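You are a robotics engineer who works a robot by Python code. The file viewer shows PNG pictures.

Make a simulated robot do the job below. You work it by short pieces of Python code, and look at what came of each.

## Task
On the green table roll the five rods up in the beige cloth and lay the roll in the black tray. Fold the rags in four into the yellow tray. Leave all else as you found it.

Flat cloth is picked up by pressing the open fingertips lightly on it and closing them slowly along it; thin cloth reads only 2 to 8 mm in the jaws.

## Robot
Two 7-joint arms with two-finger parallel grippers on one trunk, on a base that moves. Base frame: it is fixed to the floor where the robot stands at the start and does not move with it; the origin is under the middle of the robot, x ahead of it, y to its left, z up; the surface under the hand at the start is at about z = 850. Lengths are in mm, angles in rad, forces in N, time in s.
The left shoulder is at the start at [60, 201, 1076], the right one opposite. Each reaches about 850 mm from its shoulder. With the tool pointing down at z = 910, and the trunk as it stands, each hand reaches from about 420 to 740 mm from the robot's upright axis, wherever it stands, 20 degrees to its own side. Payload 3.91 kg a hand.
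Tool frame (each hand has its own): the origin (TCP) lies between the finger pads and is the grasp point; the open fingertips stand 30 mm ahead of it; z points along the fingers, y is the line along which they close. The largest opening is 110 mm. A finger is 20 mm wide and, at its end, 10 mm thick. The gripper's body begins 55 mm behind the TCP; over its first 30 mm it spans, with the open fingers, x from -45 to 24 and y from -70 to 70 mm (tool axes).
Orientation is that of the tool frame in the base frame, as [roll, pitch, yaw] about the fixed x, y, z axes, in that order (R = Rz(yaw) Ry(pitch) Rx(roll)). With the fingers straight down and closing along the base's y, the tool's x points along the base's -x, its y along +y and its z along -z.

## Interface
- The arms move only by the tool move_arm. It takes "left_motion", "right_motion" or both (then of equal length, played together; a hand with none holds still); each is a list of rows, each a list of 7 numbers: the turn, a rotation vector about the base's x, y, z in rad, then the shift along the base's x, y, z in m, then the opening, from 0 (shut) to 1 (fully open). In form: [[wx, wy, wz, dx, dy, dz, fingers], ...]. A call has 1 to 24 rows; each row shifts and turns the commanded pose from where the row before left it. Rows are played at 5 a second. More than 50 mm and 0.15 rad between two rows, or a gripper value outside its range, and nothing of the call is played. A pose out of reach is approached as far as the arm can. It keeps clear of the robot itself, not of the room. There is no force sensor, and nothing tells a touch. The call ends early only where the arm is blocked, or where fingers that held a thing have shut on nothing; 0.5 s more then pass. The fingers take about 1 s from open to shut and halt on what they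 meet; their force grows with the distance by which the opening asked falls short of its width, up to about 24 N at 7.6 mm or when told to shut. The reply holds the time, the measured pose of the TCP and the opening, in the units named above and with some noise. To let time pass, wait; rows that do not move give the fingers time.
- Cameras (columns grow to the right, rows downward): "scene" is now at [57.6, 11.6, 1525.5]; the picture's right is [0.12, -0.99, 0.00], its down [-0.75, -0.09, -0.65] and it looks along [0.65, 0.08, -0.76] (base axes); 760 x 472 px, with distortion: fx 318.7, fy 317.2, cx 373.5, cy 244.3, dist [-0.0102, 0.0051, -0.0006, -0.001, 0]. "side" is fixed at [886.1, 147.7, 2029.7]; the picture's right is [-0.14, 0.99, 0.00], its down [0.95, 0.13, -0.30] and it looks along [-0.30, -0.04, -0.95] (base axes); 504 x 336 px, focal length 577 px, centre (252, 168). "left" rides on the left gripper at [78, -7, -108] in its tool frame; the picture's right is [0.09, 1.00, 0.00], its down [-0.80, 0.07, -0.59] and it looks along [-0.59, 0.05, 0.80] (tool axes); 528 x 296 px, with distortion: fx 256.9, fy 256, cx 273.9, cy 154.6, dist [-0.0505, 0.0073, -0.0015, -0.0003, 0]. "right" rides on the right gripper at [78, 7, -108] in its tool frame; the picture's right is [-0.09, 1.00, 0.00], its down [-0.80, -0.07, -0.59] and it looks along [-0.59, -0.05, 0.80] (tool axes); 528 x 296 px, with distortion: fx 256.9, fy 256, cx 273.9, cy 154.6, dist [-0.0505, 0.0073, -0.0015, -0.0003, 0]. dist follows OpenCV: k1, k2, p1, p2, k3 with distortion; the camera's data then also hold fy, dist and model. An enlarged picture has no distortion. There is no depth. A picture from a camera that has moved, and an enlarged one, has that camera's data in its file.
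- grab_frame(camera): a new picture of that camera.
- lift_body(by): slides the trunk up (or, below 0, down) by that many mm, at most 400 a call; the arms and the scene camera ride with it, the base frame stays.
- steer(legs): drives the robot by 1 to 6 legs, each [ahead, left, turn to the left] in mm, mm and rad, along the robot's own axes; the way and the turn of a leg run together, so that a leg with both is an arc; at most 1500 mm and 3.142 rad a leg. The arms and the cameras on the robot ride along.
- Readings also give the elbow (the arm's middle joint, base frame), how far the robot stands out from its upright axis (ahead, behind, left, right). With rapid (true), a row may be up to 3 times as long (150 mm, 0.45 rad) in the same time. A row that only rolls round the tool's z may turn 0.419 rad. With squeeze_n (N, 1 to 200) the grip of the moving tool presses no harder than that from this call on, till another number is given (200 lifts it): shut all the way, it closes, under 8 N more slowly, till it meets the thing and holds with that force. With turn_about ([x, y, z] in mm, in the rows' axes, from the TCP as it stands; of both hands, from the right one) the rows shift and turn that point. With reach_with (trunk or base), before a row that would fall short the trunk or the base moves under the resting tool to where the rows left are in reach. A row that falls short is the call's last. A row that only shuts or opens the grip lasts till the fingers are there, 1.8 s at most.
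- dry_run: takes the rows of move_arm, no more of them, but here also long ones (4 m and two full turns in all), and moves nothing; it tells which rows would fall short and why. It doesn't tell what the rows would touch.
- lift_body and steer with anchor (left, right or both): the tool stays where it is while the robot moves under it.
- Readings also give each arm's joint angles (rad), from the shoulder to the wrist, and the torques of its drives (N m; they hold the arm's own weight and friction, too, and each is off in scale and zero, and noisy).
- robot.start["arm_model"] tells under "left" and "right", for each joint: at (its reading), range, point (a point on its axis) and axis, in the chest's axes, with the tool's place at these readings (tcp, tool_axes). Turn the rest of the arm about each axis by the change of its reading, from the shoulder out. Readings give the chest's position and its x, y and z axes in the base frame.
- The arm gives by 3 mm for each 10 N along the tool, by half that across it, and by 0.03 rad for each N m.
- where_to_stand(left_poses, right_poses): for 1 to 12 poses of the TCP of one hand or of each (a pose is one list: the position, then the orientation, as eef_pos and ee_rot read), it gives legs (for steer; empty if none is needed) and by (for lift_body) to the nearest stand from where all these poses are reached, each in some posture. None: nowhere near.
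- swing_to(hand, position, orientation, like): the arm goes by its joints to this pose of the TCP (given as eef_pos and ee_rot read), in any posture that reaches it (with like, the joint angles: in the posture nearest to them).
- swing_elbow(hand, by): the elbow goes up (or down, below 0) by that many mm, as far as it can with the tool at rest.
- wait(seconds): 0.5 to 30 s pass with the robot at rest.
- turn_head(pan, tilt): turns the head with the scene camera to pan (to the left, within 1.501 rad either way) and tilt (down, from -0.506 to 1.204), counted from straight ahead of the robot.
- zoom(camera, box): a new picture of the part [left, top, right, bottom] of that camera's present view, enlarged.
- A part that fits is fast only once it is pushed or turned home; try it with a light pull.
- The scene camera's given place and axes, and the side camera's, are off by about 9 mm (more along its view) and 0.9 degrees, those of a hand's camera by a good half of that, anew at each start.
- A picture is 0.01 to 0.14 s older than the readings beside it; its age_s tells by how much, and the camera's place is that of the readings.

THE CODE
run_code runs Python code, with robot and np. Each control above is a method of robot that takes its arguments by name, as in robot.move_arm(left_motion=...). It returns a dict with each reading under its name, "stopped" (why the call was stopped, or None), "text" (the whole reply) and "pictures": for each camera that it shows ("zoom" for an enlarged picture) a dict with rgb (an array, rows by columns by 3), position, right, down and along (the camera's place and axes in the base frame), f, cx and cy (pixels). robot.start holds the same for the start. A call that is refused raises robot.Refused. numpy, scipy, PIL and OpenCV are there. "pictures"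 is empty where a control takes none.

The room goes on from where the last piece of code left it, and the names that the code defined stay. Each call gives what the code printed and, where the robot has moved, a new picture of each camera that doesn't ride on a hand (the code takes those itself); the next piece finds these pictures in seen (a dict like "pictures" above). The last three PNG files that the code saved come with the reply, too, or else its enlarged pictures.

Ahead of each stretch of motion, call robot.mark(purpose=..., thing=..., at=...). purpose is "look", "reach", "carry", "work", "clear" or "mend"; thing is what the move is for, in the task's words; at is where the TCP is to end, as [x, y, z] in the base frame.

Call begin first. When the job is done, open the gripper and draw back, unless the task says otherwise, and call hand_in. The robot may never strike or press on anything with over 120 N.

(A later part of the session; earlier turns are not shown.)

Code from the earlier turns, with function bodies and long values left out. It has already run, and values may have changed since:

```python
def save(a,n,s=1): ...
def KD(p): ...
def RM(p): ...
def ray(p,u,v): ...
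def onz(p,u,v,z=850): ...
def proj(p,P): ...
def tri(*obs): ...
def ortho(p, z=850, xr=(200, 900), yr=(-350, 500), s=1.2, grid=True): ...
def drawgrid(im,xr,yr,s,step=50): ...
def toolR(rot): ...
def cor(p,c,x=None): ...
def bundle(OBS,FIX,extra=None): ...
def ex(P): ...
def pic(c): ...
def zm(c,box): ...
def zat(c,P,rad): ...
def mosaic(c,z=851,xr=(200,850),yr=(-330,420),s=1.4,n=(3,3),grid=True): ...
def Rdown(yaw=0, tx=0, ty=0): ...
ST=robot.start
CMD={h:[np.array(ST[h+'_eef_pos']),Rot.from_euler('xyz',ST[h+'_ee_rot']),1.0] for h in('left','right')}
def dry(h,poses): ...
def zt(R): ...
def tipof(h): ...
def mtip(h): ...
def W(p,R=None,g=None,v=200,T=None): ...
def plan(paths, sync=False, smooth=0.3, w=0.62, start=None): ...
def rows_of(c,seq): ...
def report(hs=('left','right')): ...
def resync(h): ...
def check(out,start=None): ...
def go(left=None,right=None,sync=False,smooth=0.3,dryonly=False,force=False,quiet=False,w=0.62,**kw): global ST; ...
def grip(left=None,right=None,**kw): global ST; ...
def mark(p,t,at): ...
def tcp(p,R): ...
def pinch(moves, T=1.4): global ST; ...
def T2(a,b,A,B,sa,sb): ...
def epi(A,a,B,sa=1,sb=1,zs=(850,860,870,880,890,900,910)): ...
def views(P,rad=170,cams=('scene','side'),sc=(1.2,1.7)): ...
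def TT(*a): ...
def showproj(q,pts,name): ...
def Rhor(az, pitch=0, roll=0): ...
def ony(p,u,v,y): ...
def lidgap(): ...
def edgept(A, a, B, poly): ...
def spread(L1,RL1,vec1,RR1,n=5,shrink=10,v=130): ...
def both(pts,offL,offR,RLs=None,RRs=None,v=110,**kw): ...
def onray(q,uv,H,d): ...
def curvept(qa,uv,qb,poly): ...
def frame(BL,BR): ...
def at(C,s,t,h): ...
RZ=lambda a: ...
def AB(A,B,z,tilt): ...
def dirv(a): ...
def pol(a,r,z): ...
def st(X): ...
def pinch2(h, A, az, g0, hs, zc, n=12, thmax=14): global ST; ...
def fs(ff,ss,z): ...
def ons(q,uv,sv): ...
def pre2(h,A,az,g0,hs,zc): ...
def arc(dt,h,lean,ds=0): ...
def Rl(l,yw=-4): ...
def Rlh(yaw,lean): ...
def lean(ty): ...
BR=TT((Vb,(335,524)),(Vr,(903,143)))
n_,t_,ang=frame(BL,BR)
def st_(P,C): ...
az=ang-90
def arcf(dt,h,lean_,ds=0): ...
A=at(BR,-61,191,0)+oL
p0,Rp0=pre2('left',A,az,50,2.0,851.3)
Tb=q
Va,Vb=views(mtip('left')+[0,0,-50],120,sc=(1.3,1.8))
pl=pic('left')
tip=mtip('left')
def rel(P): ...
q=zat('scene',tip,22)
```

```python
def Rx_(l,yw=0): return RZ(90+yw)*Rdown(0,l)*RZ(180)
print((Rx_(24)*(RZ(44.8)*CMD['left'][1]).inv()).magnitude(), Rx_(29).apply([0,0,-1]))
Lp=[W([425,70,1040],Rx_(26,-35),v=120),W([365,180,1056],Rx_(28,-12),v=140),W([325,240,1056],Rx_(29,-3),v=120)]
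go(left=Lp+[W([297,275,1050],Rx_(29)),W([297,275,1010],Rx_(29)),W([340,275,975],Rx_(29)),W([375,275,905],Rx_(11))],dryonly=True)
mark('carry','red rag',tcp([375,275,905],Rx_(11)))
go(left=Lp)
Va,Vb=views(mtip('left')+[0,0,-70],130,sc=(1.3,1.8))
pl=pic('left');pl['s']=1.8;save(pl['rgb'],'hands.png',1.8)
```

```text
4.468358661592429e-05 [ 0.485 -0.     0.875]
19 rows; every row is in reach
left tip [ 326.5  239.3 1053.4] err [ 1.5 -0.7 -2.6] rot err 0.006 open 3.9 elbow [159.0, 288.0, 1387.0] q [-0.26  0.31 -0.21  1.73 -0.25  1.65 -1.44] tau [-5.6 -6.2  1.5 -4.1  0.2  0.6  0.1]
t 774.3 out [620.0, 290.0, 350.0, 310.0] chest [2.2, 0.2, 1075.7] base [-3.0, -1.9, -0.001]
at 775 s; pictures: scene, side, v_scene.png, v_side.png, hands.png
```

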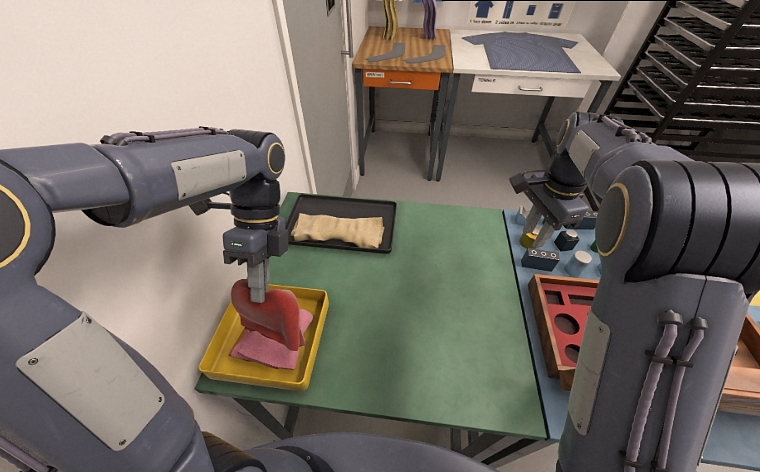

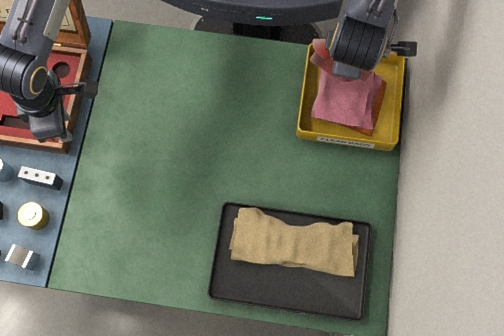

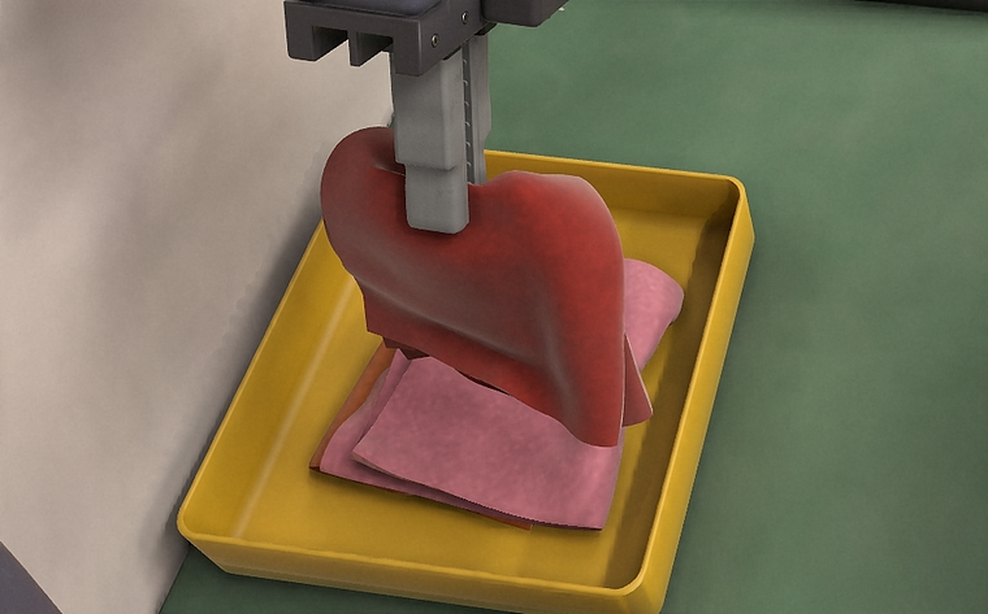

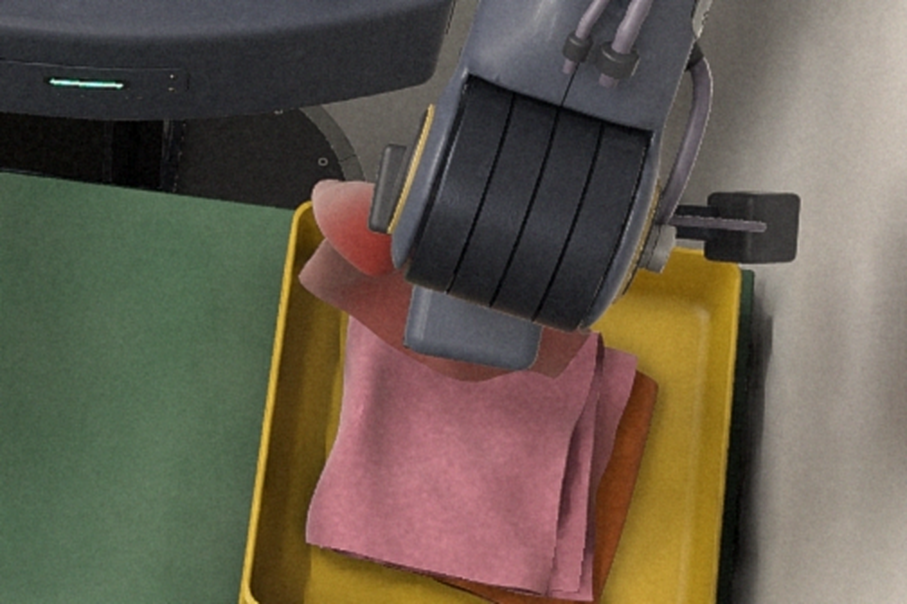

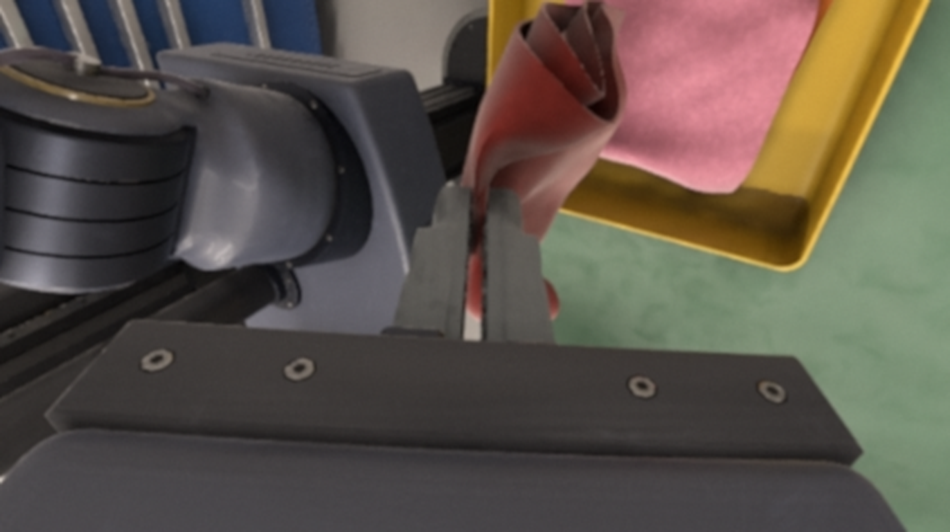

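```python
tip=mtip('left')
def rel(P): return np.round(np.array(P)-tip,1)
print('bottom -y corner',rel(TT((Va,(652,414)),(Vb,(299,279)))))
print('bottom +y corner',rel(TT((Va,(410,360)),(Vb,(556,378)))))
print('top -y corner',rel(TT((Va,(617,445)),(Vb,(325,181)))))
print('top +y corner',rel(TT((Va,(368,331)),(pl,(515,24)))))
print('2nd +y corner',rel(TT((Va,(386,347)),(pl,(548,3)))))
print('pink top +y near',TT((Va,(351,455)),(Vb,(601,333))))
print('pink bottom +y near',TT((Va,(320,471)),(Vb,(637,355))))
print('orange',TT((Va,(309,467)),(Vb,(657,385))))
print('pink -y near',TT((Va,(601,528)),(Tb,(287,133))))
print('pink -y far',TT((Va,(683,295)),(Tb,(238,365))))
q=zat('scene',tip+[0,0,-90],70);q['s']=1.2;save(q['rgb'],'a.png',1.2);Za=q
q=zat('side',tip+[0,0,-110],80);q['s']=1.7;save(q['rgb'],'b.png',1.7);Zb=q
q=zm('left',[230,0,400,110]);q['s']=1.7;save(q['rgb'],'hands.png',1.7);Zl=q
```

```text
[306.2 173.4 942.1] [0. 0.]
bottom -y corner [ -20.3  -65.9 -111.3]
[326.1 295.3 920.1] [0.1 0.1]
bottom +y corner [  -0.5   56.  -133.2]
[277.  175.7 977.9] [2.3 2.3]
top -y corner [-49.6 -63.7 -75.5]
[304.3 286.6 990.5] [3.4 3.4]
top +y corner [-22.3  47.3 -62.9]
[308.2 291.3 965.6] [5.8 5.8]
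2nd +y corner [-18.3  51.9 -87.8]
[288.7 316.2 896.7] [0.6 0.6]
pink top +y near [288.657 316.195 896.651]
[286.8 337.2 876.4] [0.5 0.5]
pink bottom +y near [286.773 337.203 876.369]
[293.1 350.7 861.3] [0.3 0.3]
orange [293.077 350.7   861.282]
[280.3 202.3 870.2] [0.1 0.1]
pink -y near [280.261 202.329 870.23 ]
[397.2 194.4 873.6] [0.2 0.2]
pink -y far [397.246 194.359 873.593]
at 775 s; pictures: a.png, b.png, hands.png
```

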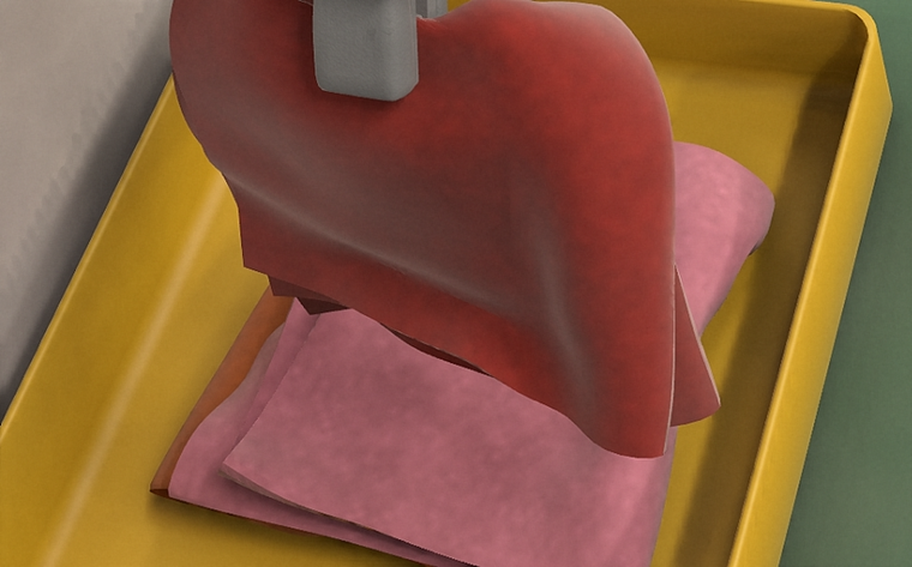

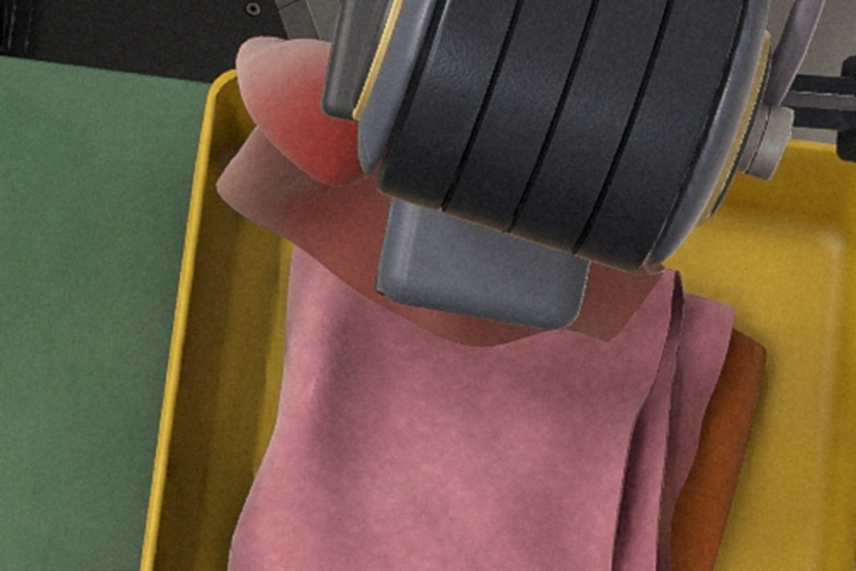

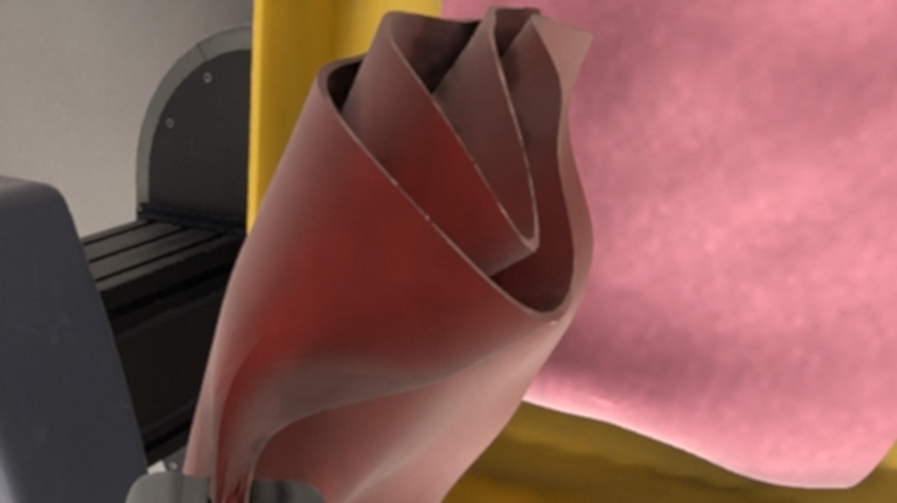

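```python
Y=268
Lp=[W([297,Y,1046],Rx_(29),v=90),W([296,Y,1034],Rx_(29),v=60),W([302,Y,1019],Rx_(29),v=50),W([314,Y,1005],Rx_(29),v=50),W([322,Y,990],Rx_(29),v=50)]
go(left=Lp)
Va,Vb=views([335,268,915],115,sc=(1.3,1.8))
pl=pic('left');pl['s']=1.8;save(pl['rgb'],'hands.png',1.8)
```

```text
left tip [323.2 267.3 987.3] err [ 1.2 -0.7 -2.7] rot err 0.007 open 3.9 elbow [184.0, 292.0, 1377.0] q [-0.14  0.38 -0.25  1.82 -0.27  1.45 -1.49] tau [-5.6 -7.6  1.3 -3.5 -0.   0.6  0.1]
t 777.1 out [620.0, 290.0, 370.0, 310.0] chest [2.2, 0.2, 1075.7] base [-3.0, -1.9, -0.001]
at 777 s; pictures: scene, side, v_scene.png, v_side.png, hands.png
```

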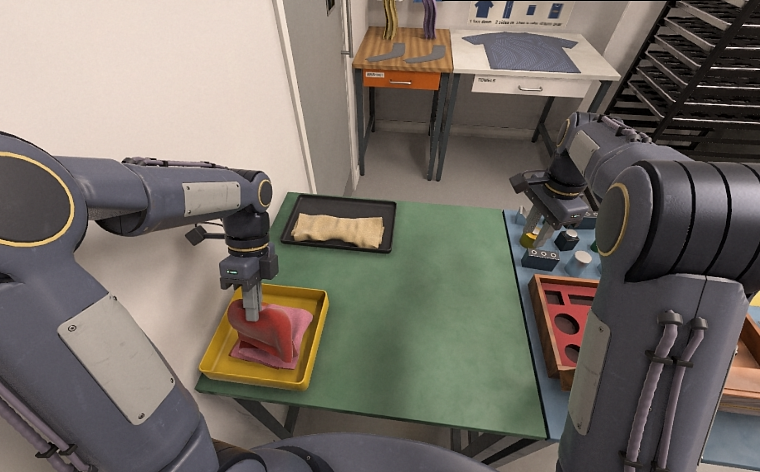

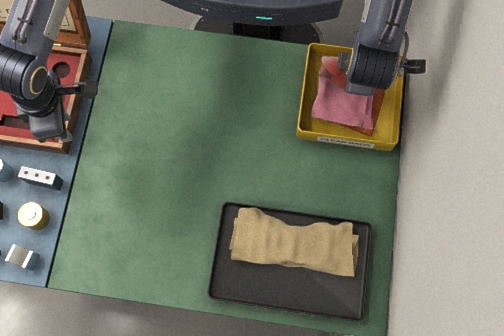

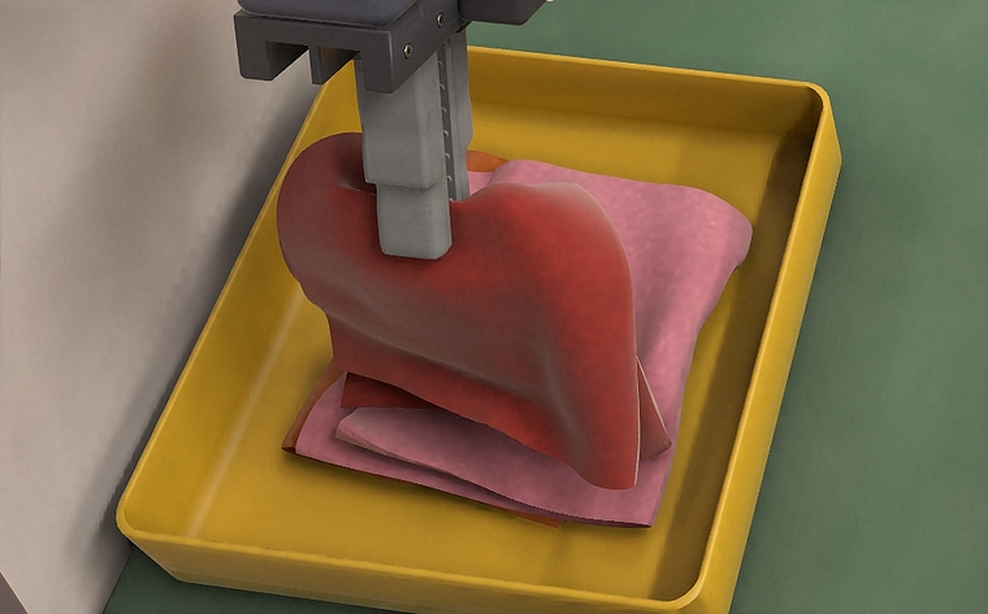

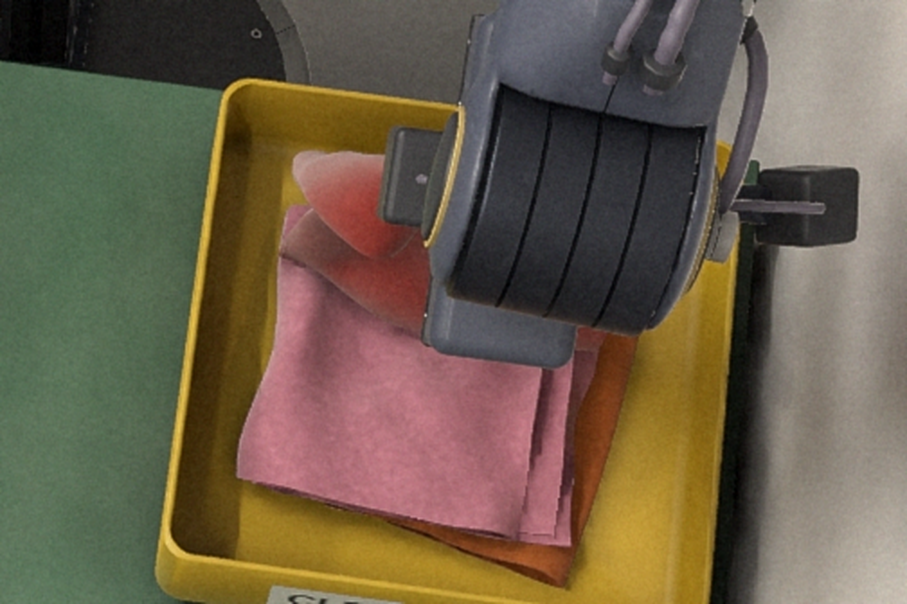

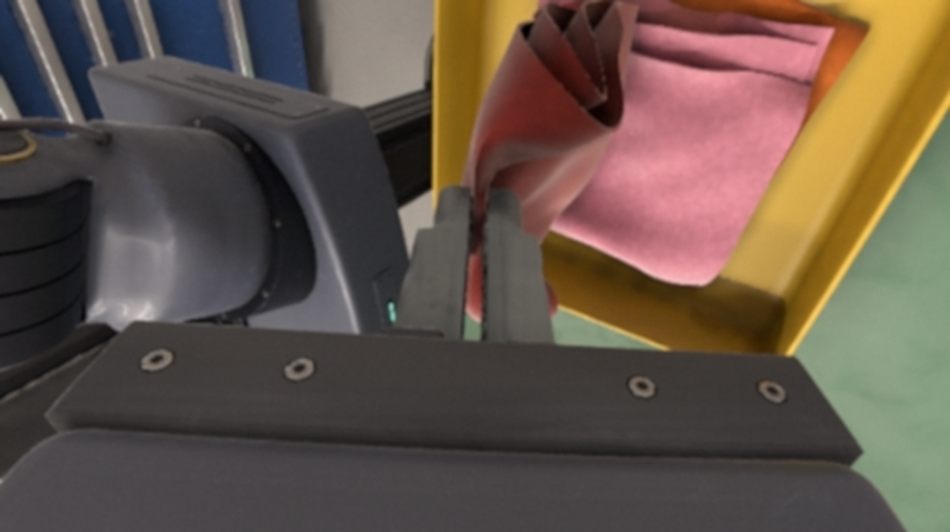

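```python
print('bottom -y',TT((Va,(670,446)),(Vb,(281,256))))
print('bottom +y',onz(Va,342/1.3,407/1.3,888))
print('top -y',TT((Va,(634,487)),(Vb,(305,151))))
Lp=[W([332,Y,977],Rx_(29),v=50),W([346,Y,963],Rx_(29),v=50)]
go(left=Lp)
Va,Vb=views([335,268,915],115,sc=(1.3,1.8))
pl=pic('left');pl['s']=1.8;save(pl['rgb'],'hands.png',1.8)
```

```text
[306.7 201.  877.3] [0.1 0.1]
bottom -y [306.705 200.964 877.27 ]
bottom +y [301.519 321.252 888.   ]
[278.  201.  911.9] [2.4 2.4]
top -y [278.019 201.033 911.917]
left tip [347.2 267.  960.1] err [ 1.2 -1.  -2.9] rot err 0.007 open 3.9 elbow [218.0, 283.0, 1363.0] q [-0.14  0.49 -0.28  1.76 -0.24  1.4  -1.52] tau [-5.5 -8.1  1.1 -3.6 -0.   0.6  0. ]
t 779.0 out [620.0, 290.0, 370.0, 310.0] chest [2.3, 0.2, 1076.0] base [-3.0, -1.9, -0.001]
at 779 s; pictures: scene, side, v_scene.png, v_side.png, hands.png
```

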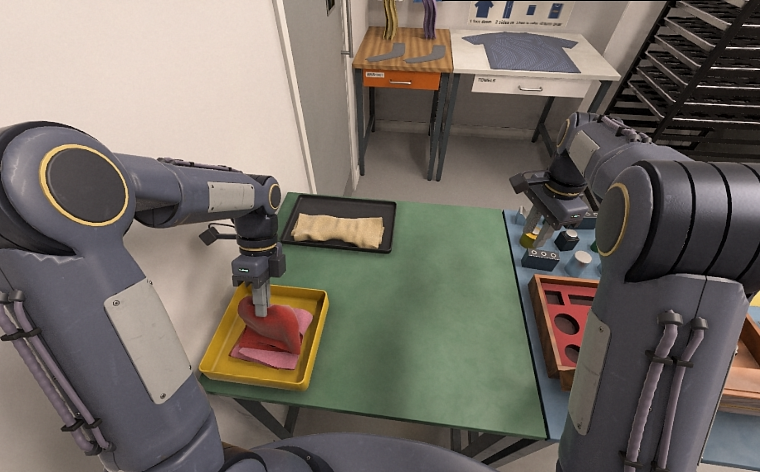

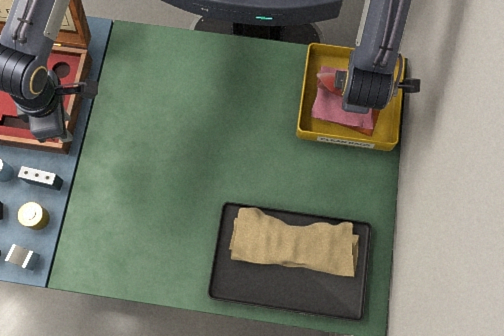

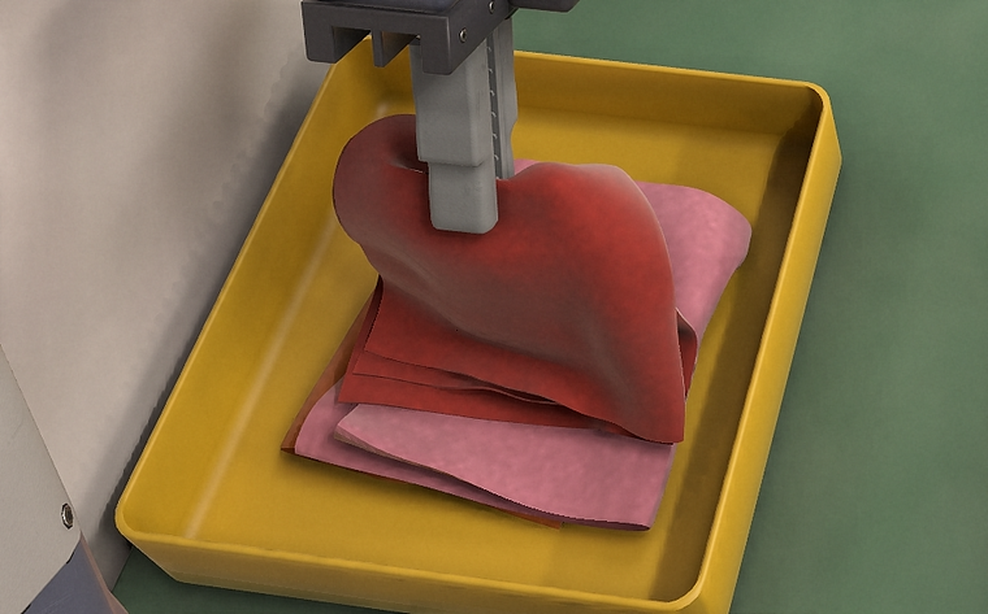

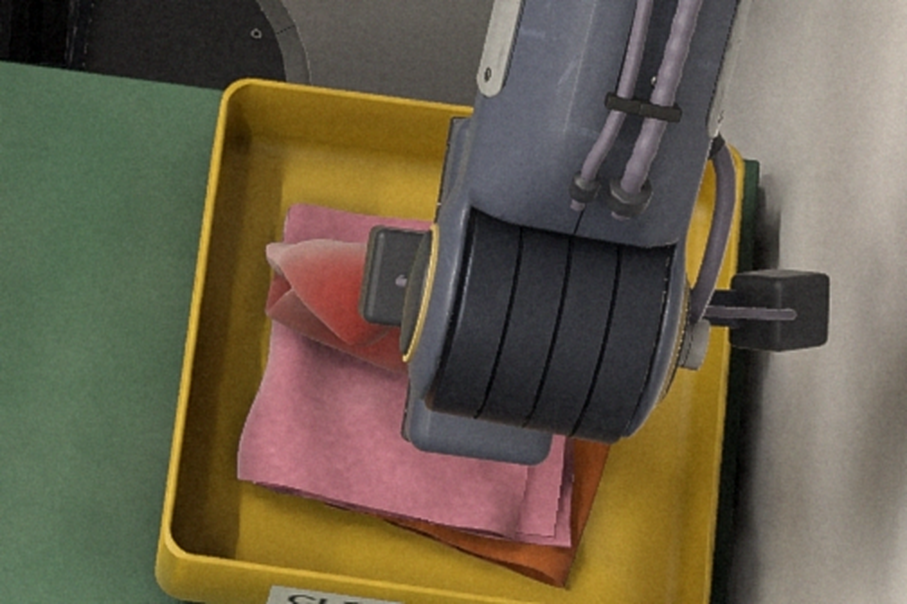

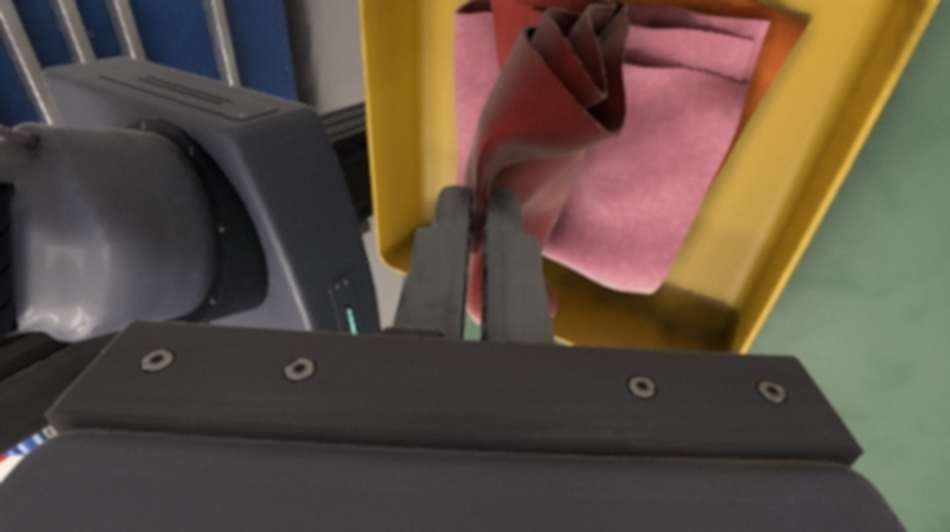

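```python
q=zat('scene',[325,205,895],45);q['s']=1.2;save(q['rgb'],'a.png',1.2);Za=q
q=zat('side',[325,210,895],50);q['s']=1.7;save(q['rgb'],'b.png',1.7);Zb=q
pr=pic('right');save(pr['rgb'],'hands.png',1.8);print(proj(pr,[325,205,895]))
```

```text
[[ 92486.68  447935.318]]
at 779 s; pictures: a.png, b.png, hands.png
```

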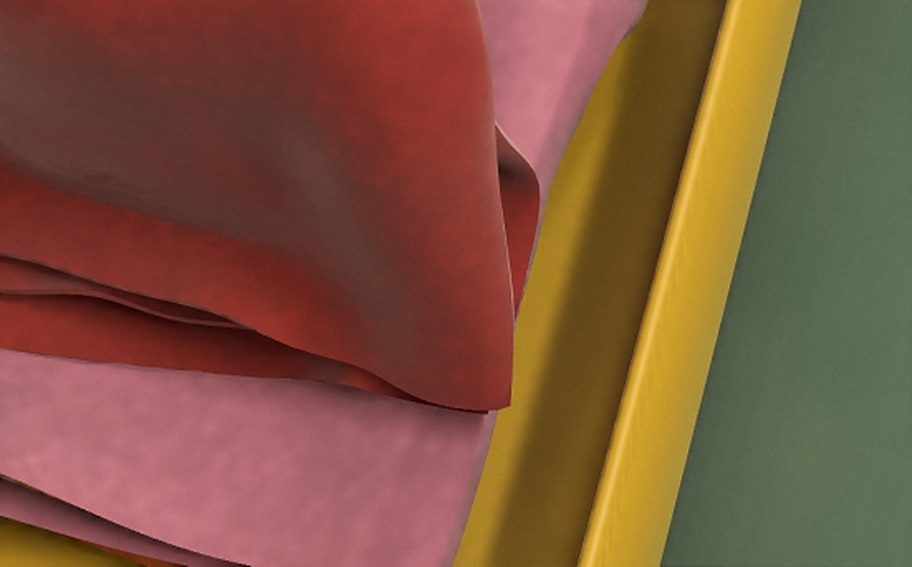

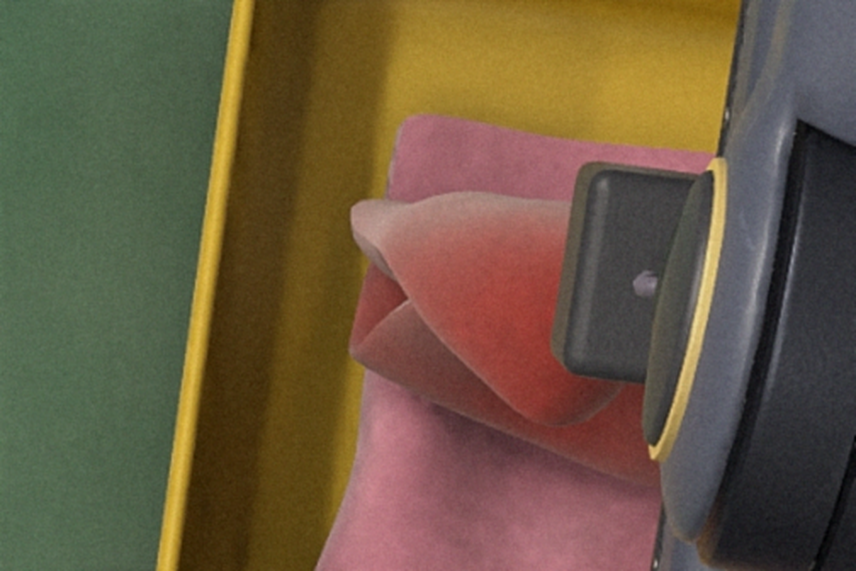

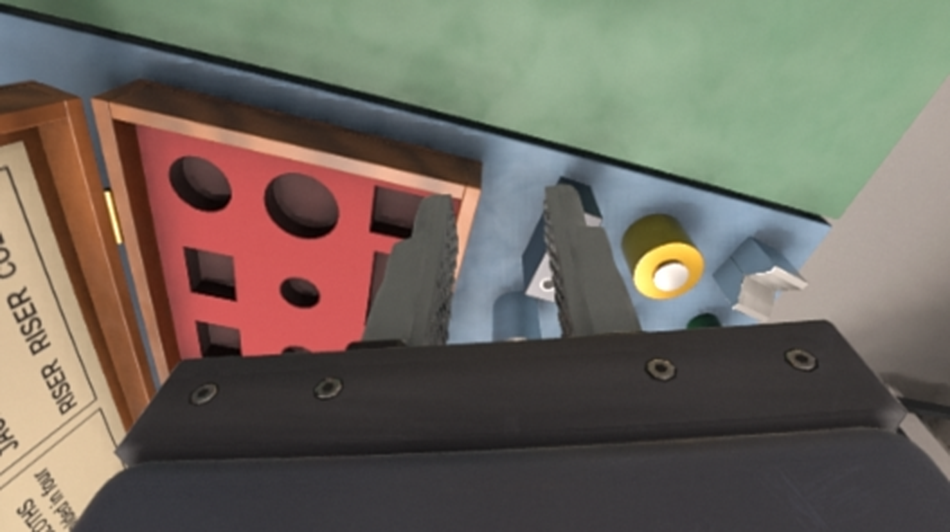

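```python
Lp=[W([361,Y,947],Rx_(29),v=50),W([374,Y,928],Rx_(25),v=50),W([380,Y,912],Rx_(18),v=40)]
go(left=Lp)
Va,Vb=views([355,268,900],105,sc=(1.3,1.8))
pl=pic('left');pl['s']=1.8;save(pl['rgb'],'hands.png',1.8)
```

```text
left tip [381.1 266.9 909.1] err [ 1.1 -1.1 -2.9] rot err 0.005 open 3.9 elbow [233.0, 284.0, 1355.0] q [-0.1   0.54 -0.27  1.81 -0.27  1.1  -1.5 ] tau [-6.1 -8.6  0.9 -3.5 -0.1  0.3  0. ]
t 781.2 out [620.0, 290.0, 370.0, 310.0] chest [2.4, 0.2, 1076.0] base [-3.0, -1.9, -0.001]
at 781 s; pictures: scene, side, v_scene.png, v_side.png, hands.png
```

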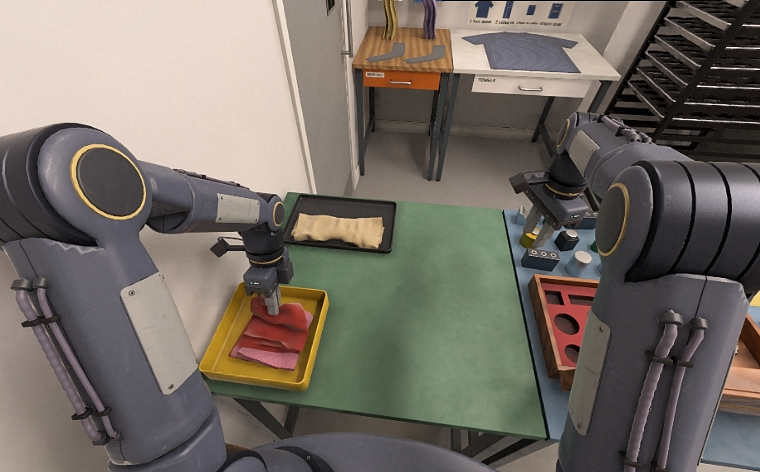

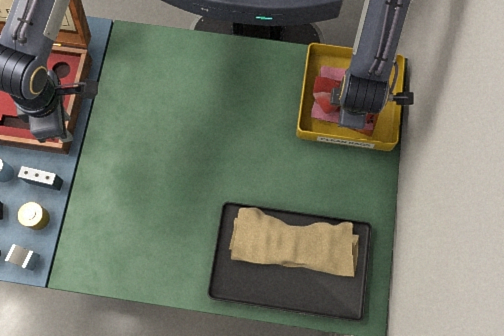

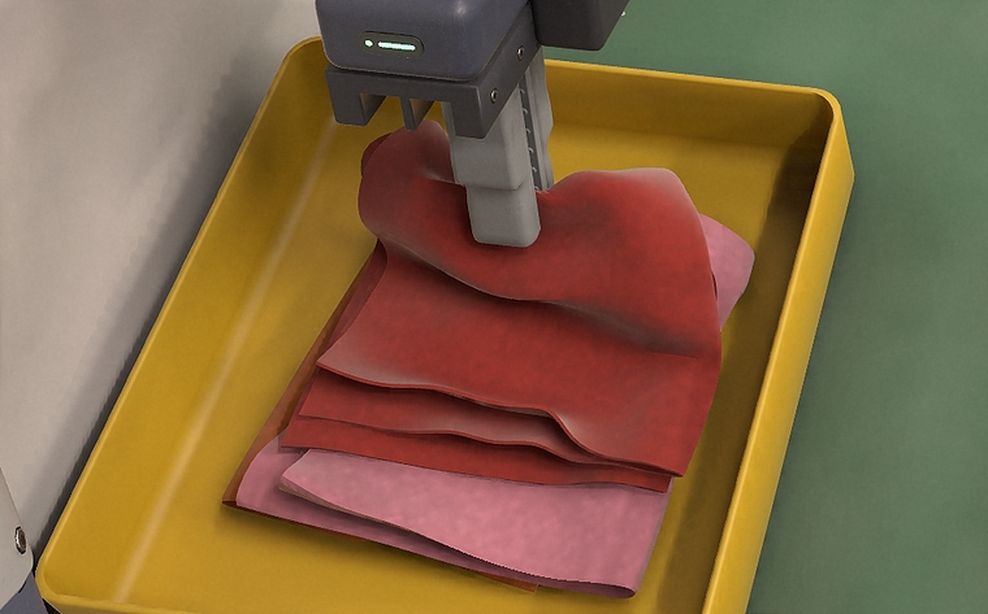

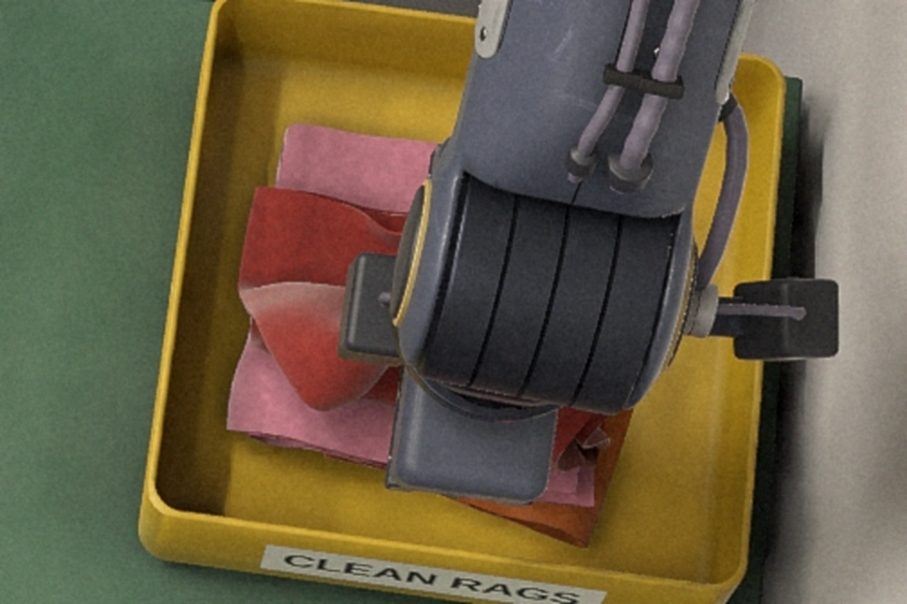

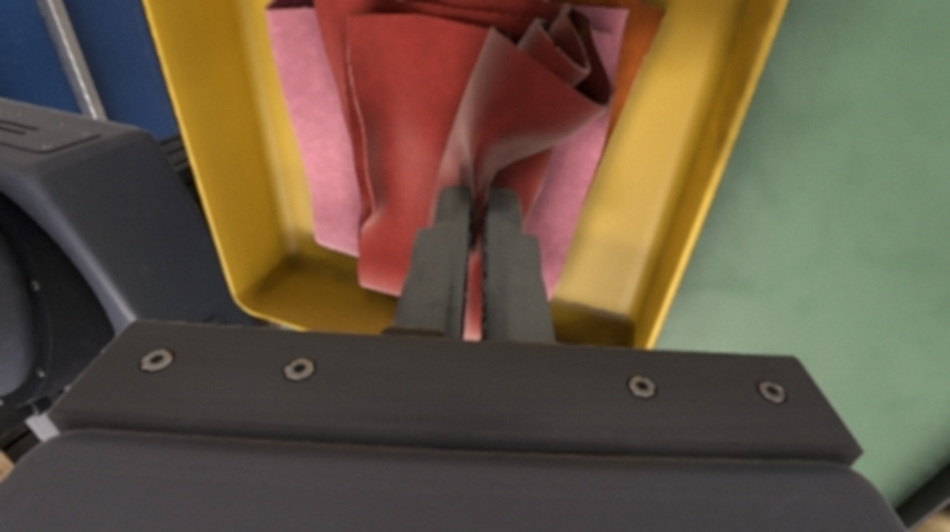

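```python
print('top +y',TT((Va,(317,366)),(pl,(348,15))),'top -y',TT((Va,(684,475)),(Vb,(256,187))))
mark('clear','red rag',tcp([400,Y,905],Rx_(8)))
Lp=[W([387,Y,905],Rx_(11),v=30),W([398,Y,905],Rx_(9),g=34,T=1.2)]
go(left=Lp)
Va,Vb=views([355,268,900],105,sc=(1.3,1.8))
pl=pic('left');pl['s']=1.8;save(pl['rgb'],'hands.png',1.8)
```

```text
[327.7 319.4 898.7] [0. 0.]
[312.9 193.5 884.1] [0. 0.]
top +y [327.709 319.424 898.701] top -y [312.897 193.493 884.143]
left tip [399.4 267.  902.2] err [ 1.4 -1.  -2.8] rot err 0.009 open 34.0 elbow [221.0, 287.0, 1361.0] q [-0.11  0.5  -0.28  1.87 -0.3   0.92 -1.48] tau [-6.3 -8.1  1.2 -3.4  0.1  0.3  0. ]
t 783.5 out [620.0, 290.0, 370.0, 310.0] chest [2.4, 0.2, 1076.0] base [-3.0, -1.9, -0.001]
at 784 s; pictures: scene, side, v_scene.png, v_side.png, hands.png
```

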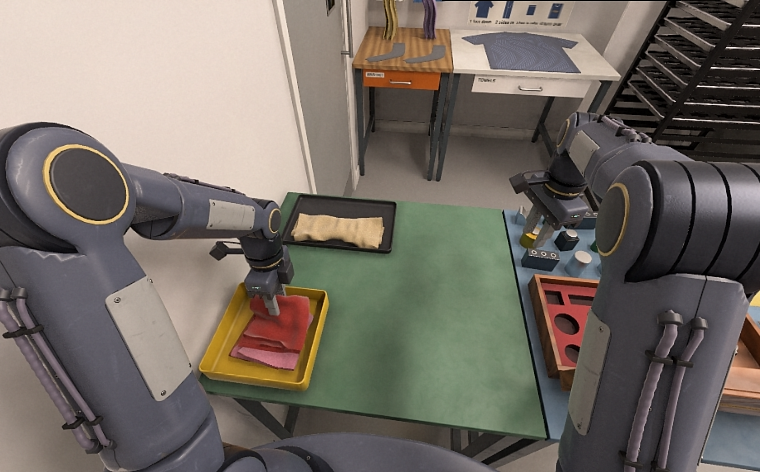

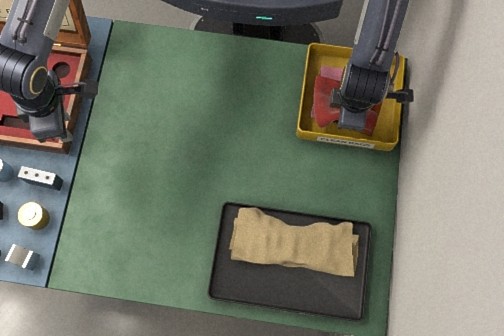

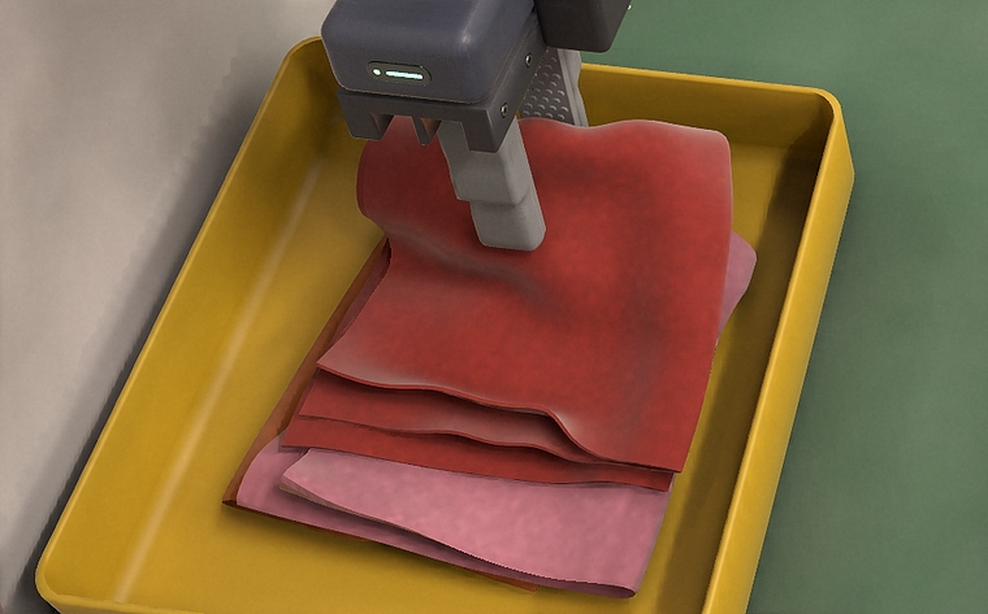

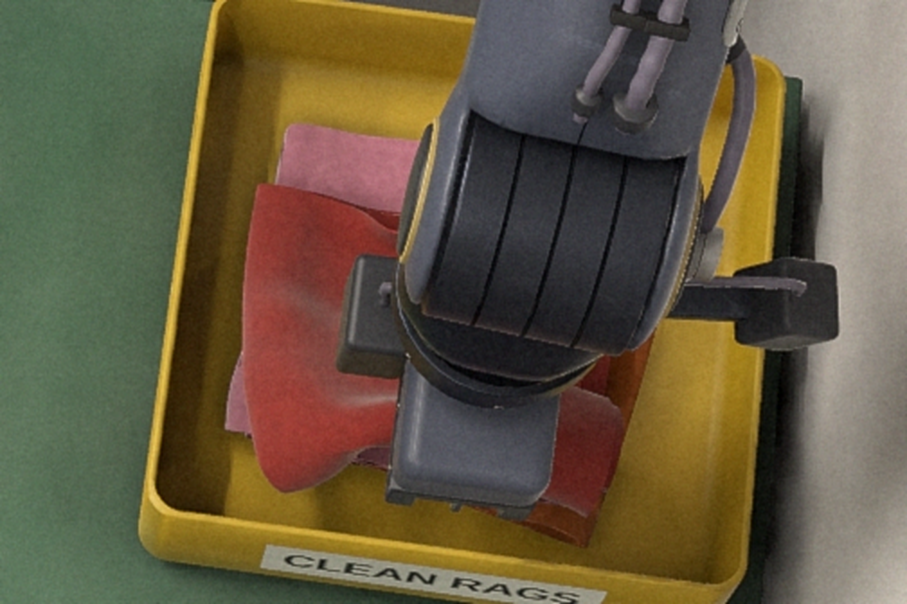

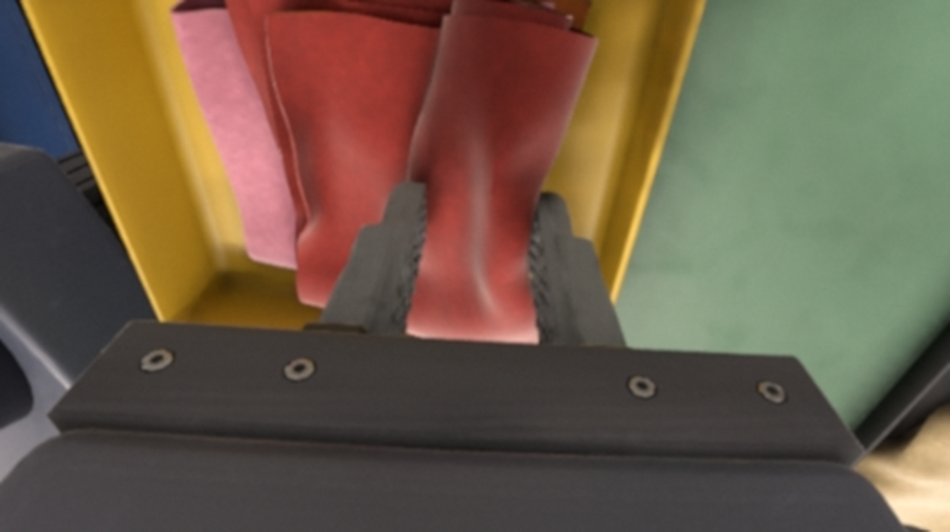

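```python
Lp=[W([405,Y,908],Rx_(7),g=36,T=0.6),W([412,Y,935],Rx_(6),v=50),W([425,Y-10,985],Rx_(3),v=120),W([500,200,1040],Rdown(-90),v=160)]
go(left=Lp,dryonly=True)
mark('clear','red rag',tcp(Lp[-1]['p'],Lp[-1]['R']))
go(left=Lp)
Va,Vb=views([355,268,890],105,sc=(1.3,1.8))
pl=pic('left');pl['s']=1.8;save(pl['rgb'],'hands.png',1.8)
```

```text
13 rows; every row is in reach
left tip [ 501.1  199.1 1037.2] err [ 1.1 -0.9 -2.8] rot err 0.009 open 37.0 elbow [211.0, 263.0, 1373.0] q [-0.28  0.48 -0.18  1.47 -0.28  1.25 -1.35] tau [-7.  -9.1  1.3 -4.7 -0.1 -0.1  0.1]
t 786.6 out [620.0, 290.0, 330.0, 310.0] chest [2.4, 0.0, 1076.0] base [-3.0, -1.9, -0.001]
at 787 s; pictures: scene, side, v_scene.png, v_side.png, hands.png
```

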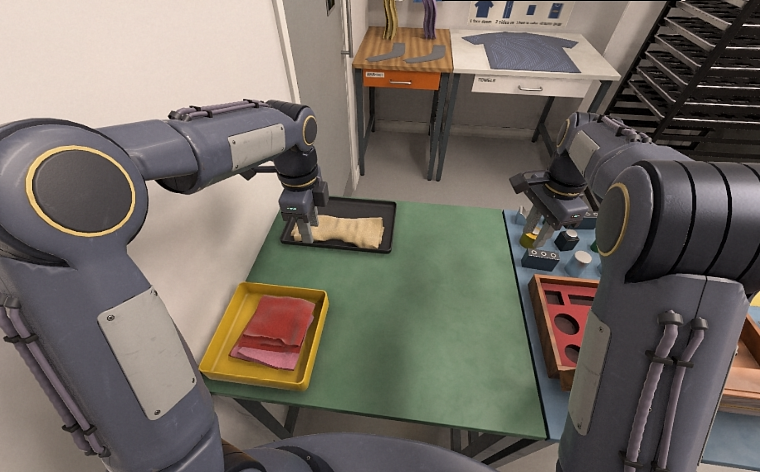

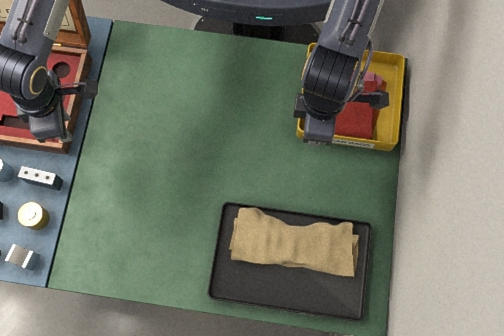

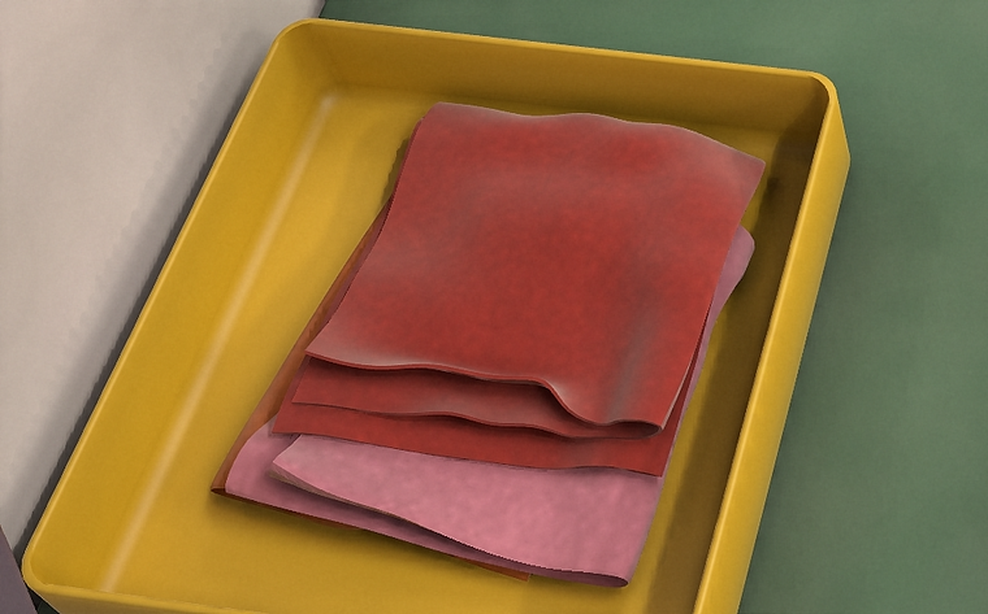

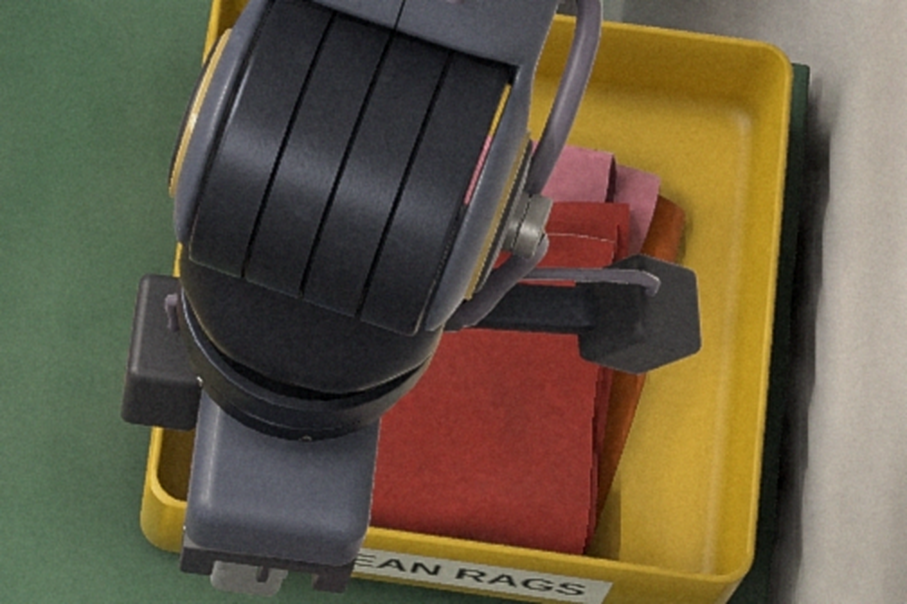

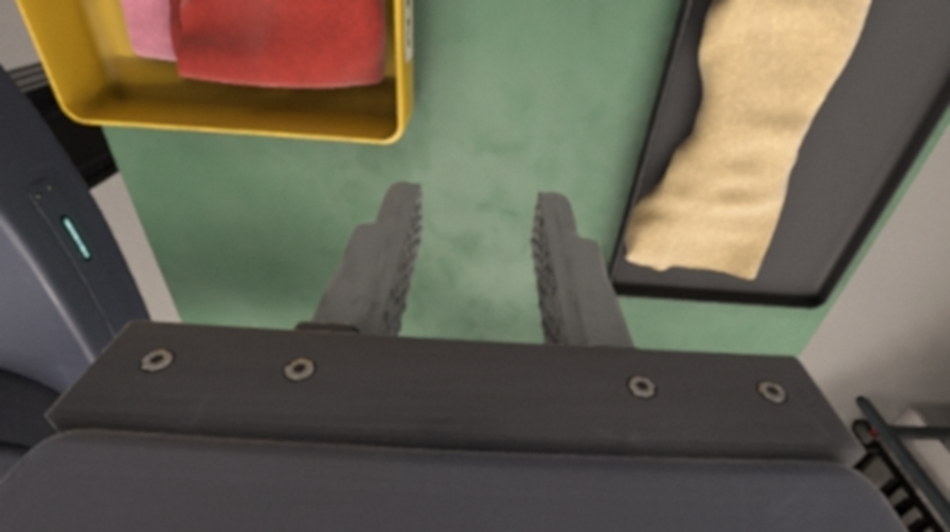

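```python
print('bottom +y',TT((Va,(270,432)),(Vb,(629,203))))
print('2nd +y',TT((Va,(291,402)),(Vb,(615,241))))
print('top +y',onz(Va,305/1.3,352/1.3,898.7))
print('top -y',TT((Va,(661,428)),(pl,(177,76))))
print('bottom -y',onz(Va,659/1.3,476/1.3,878))
print('spine -y',TT((Va,(765,160)),(pl,(385,82))))
print('spine +y',TT((Va,(436,104)),(Vb,(583,550))))
q=zat('scene',[325,265,890],75);q['s']=1.3;save(q['rgb'],'a.png',1.3);Za=q
q=zm('left',[50,0,250,90]);q['s']=1.8;save(q['rgb'],'hands.png',1.8);Zl=q
```

```text
[304.9 326.7 886.4] [0.1 0.1]
bottom +y [304.902 326.747 886.418]
[317.6 325.1 881.7] [1.2 1.2]
2nd +y [317.618 325.109 881.662]
top +y [327.629 320.185 898.7  ]
[318.4 198.  896.9] [0.4 0.4]
top -y [318.363 198.017 896.869]
bottom -y [310.043 200.161 878.   ]
[433.6 197.2 868.8] [1. 1.]
spine -y [433.574 197.159 868.821]
[436.4 323.7 876. ] [1.2 1.2]
spine +y [436.424 323.685 875.97 ]
at 787 s; pictures: a.png, hands.png
```

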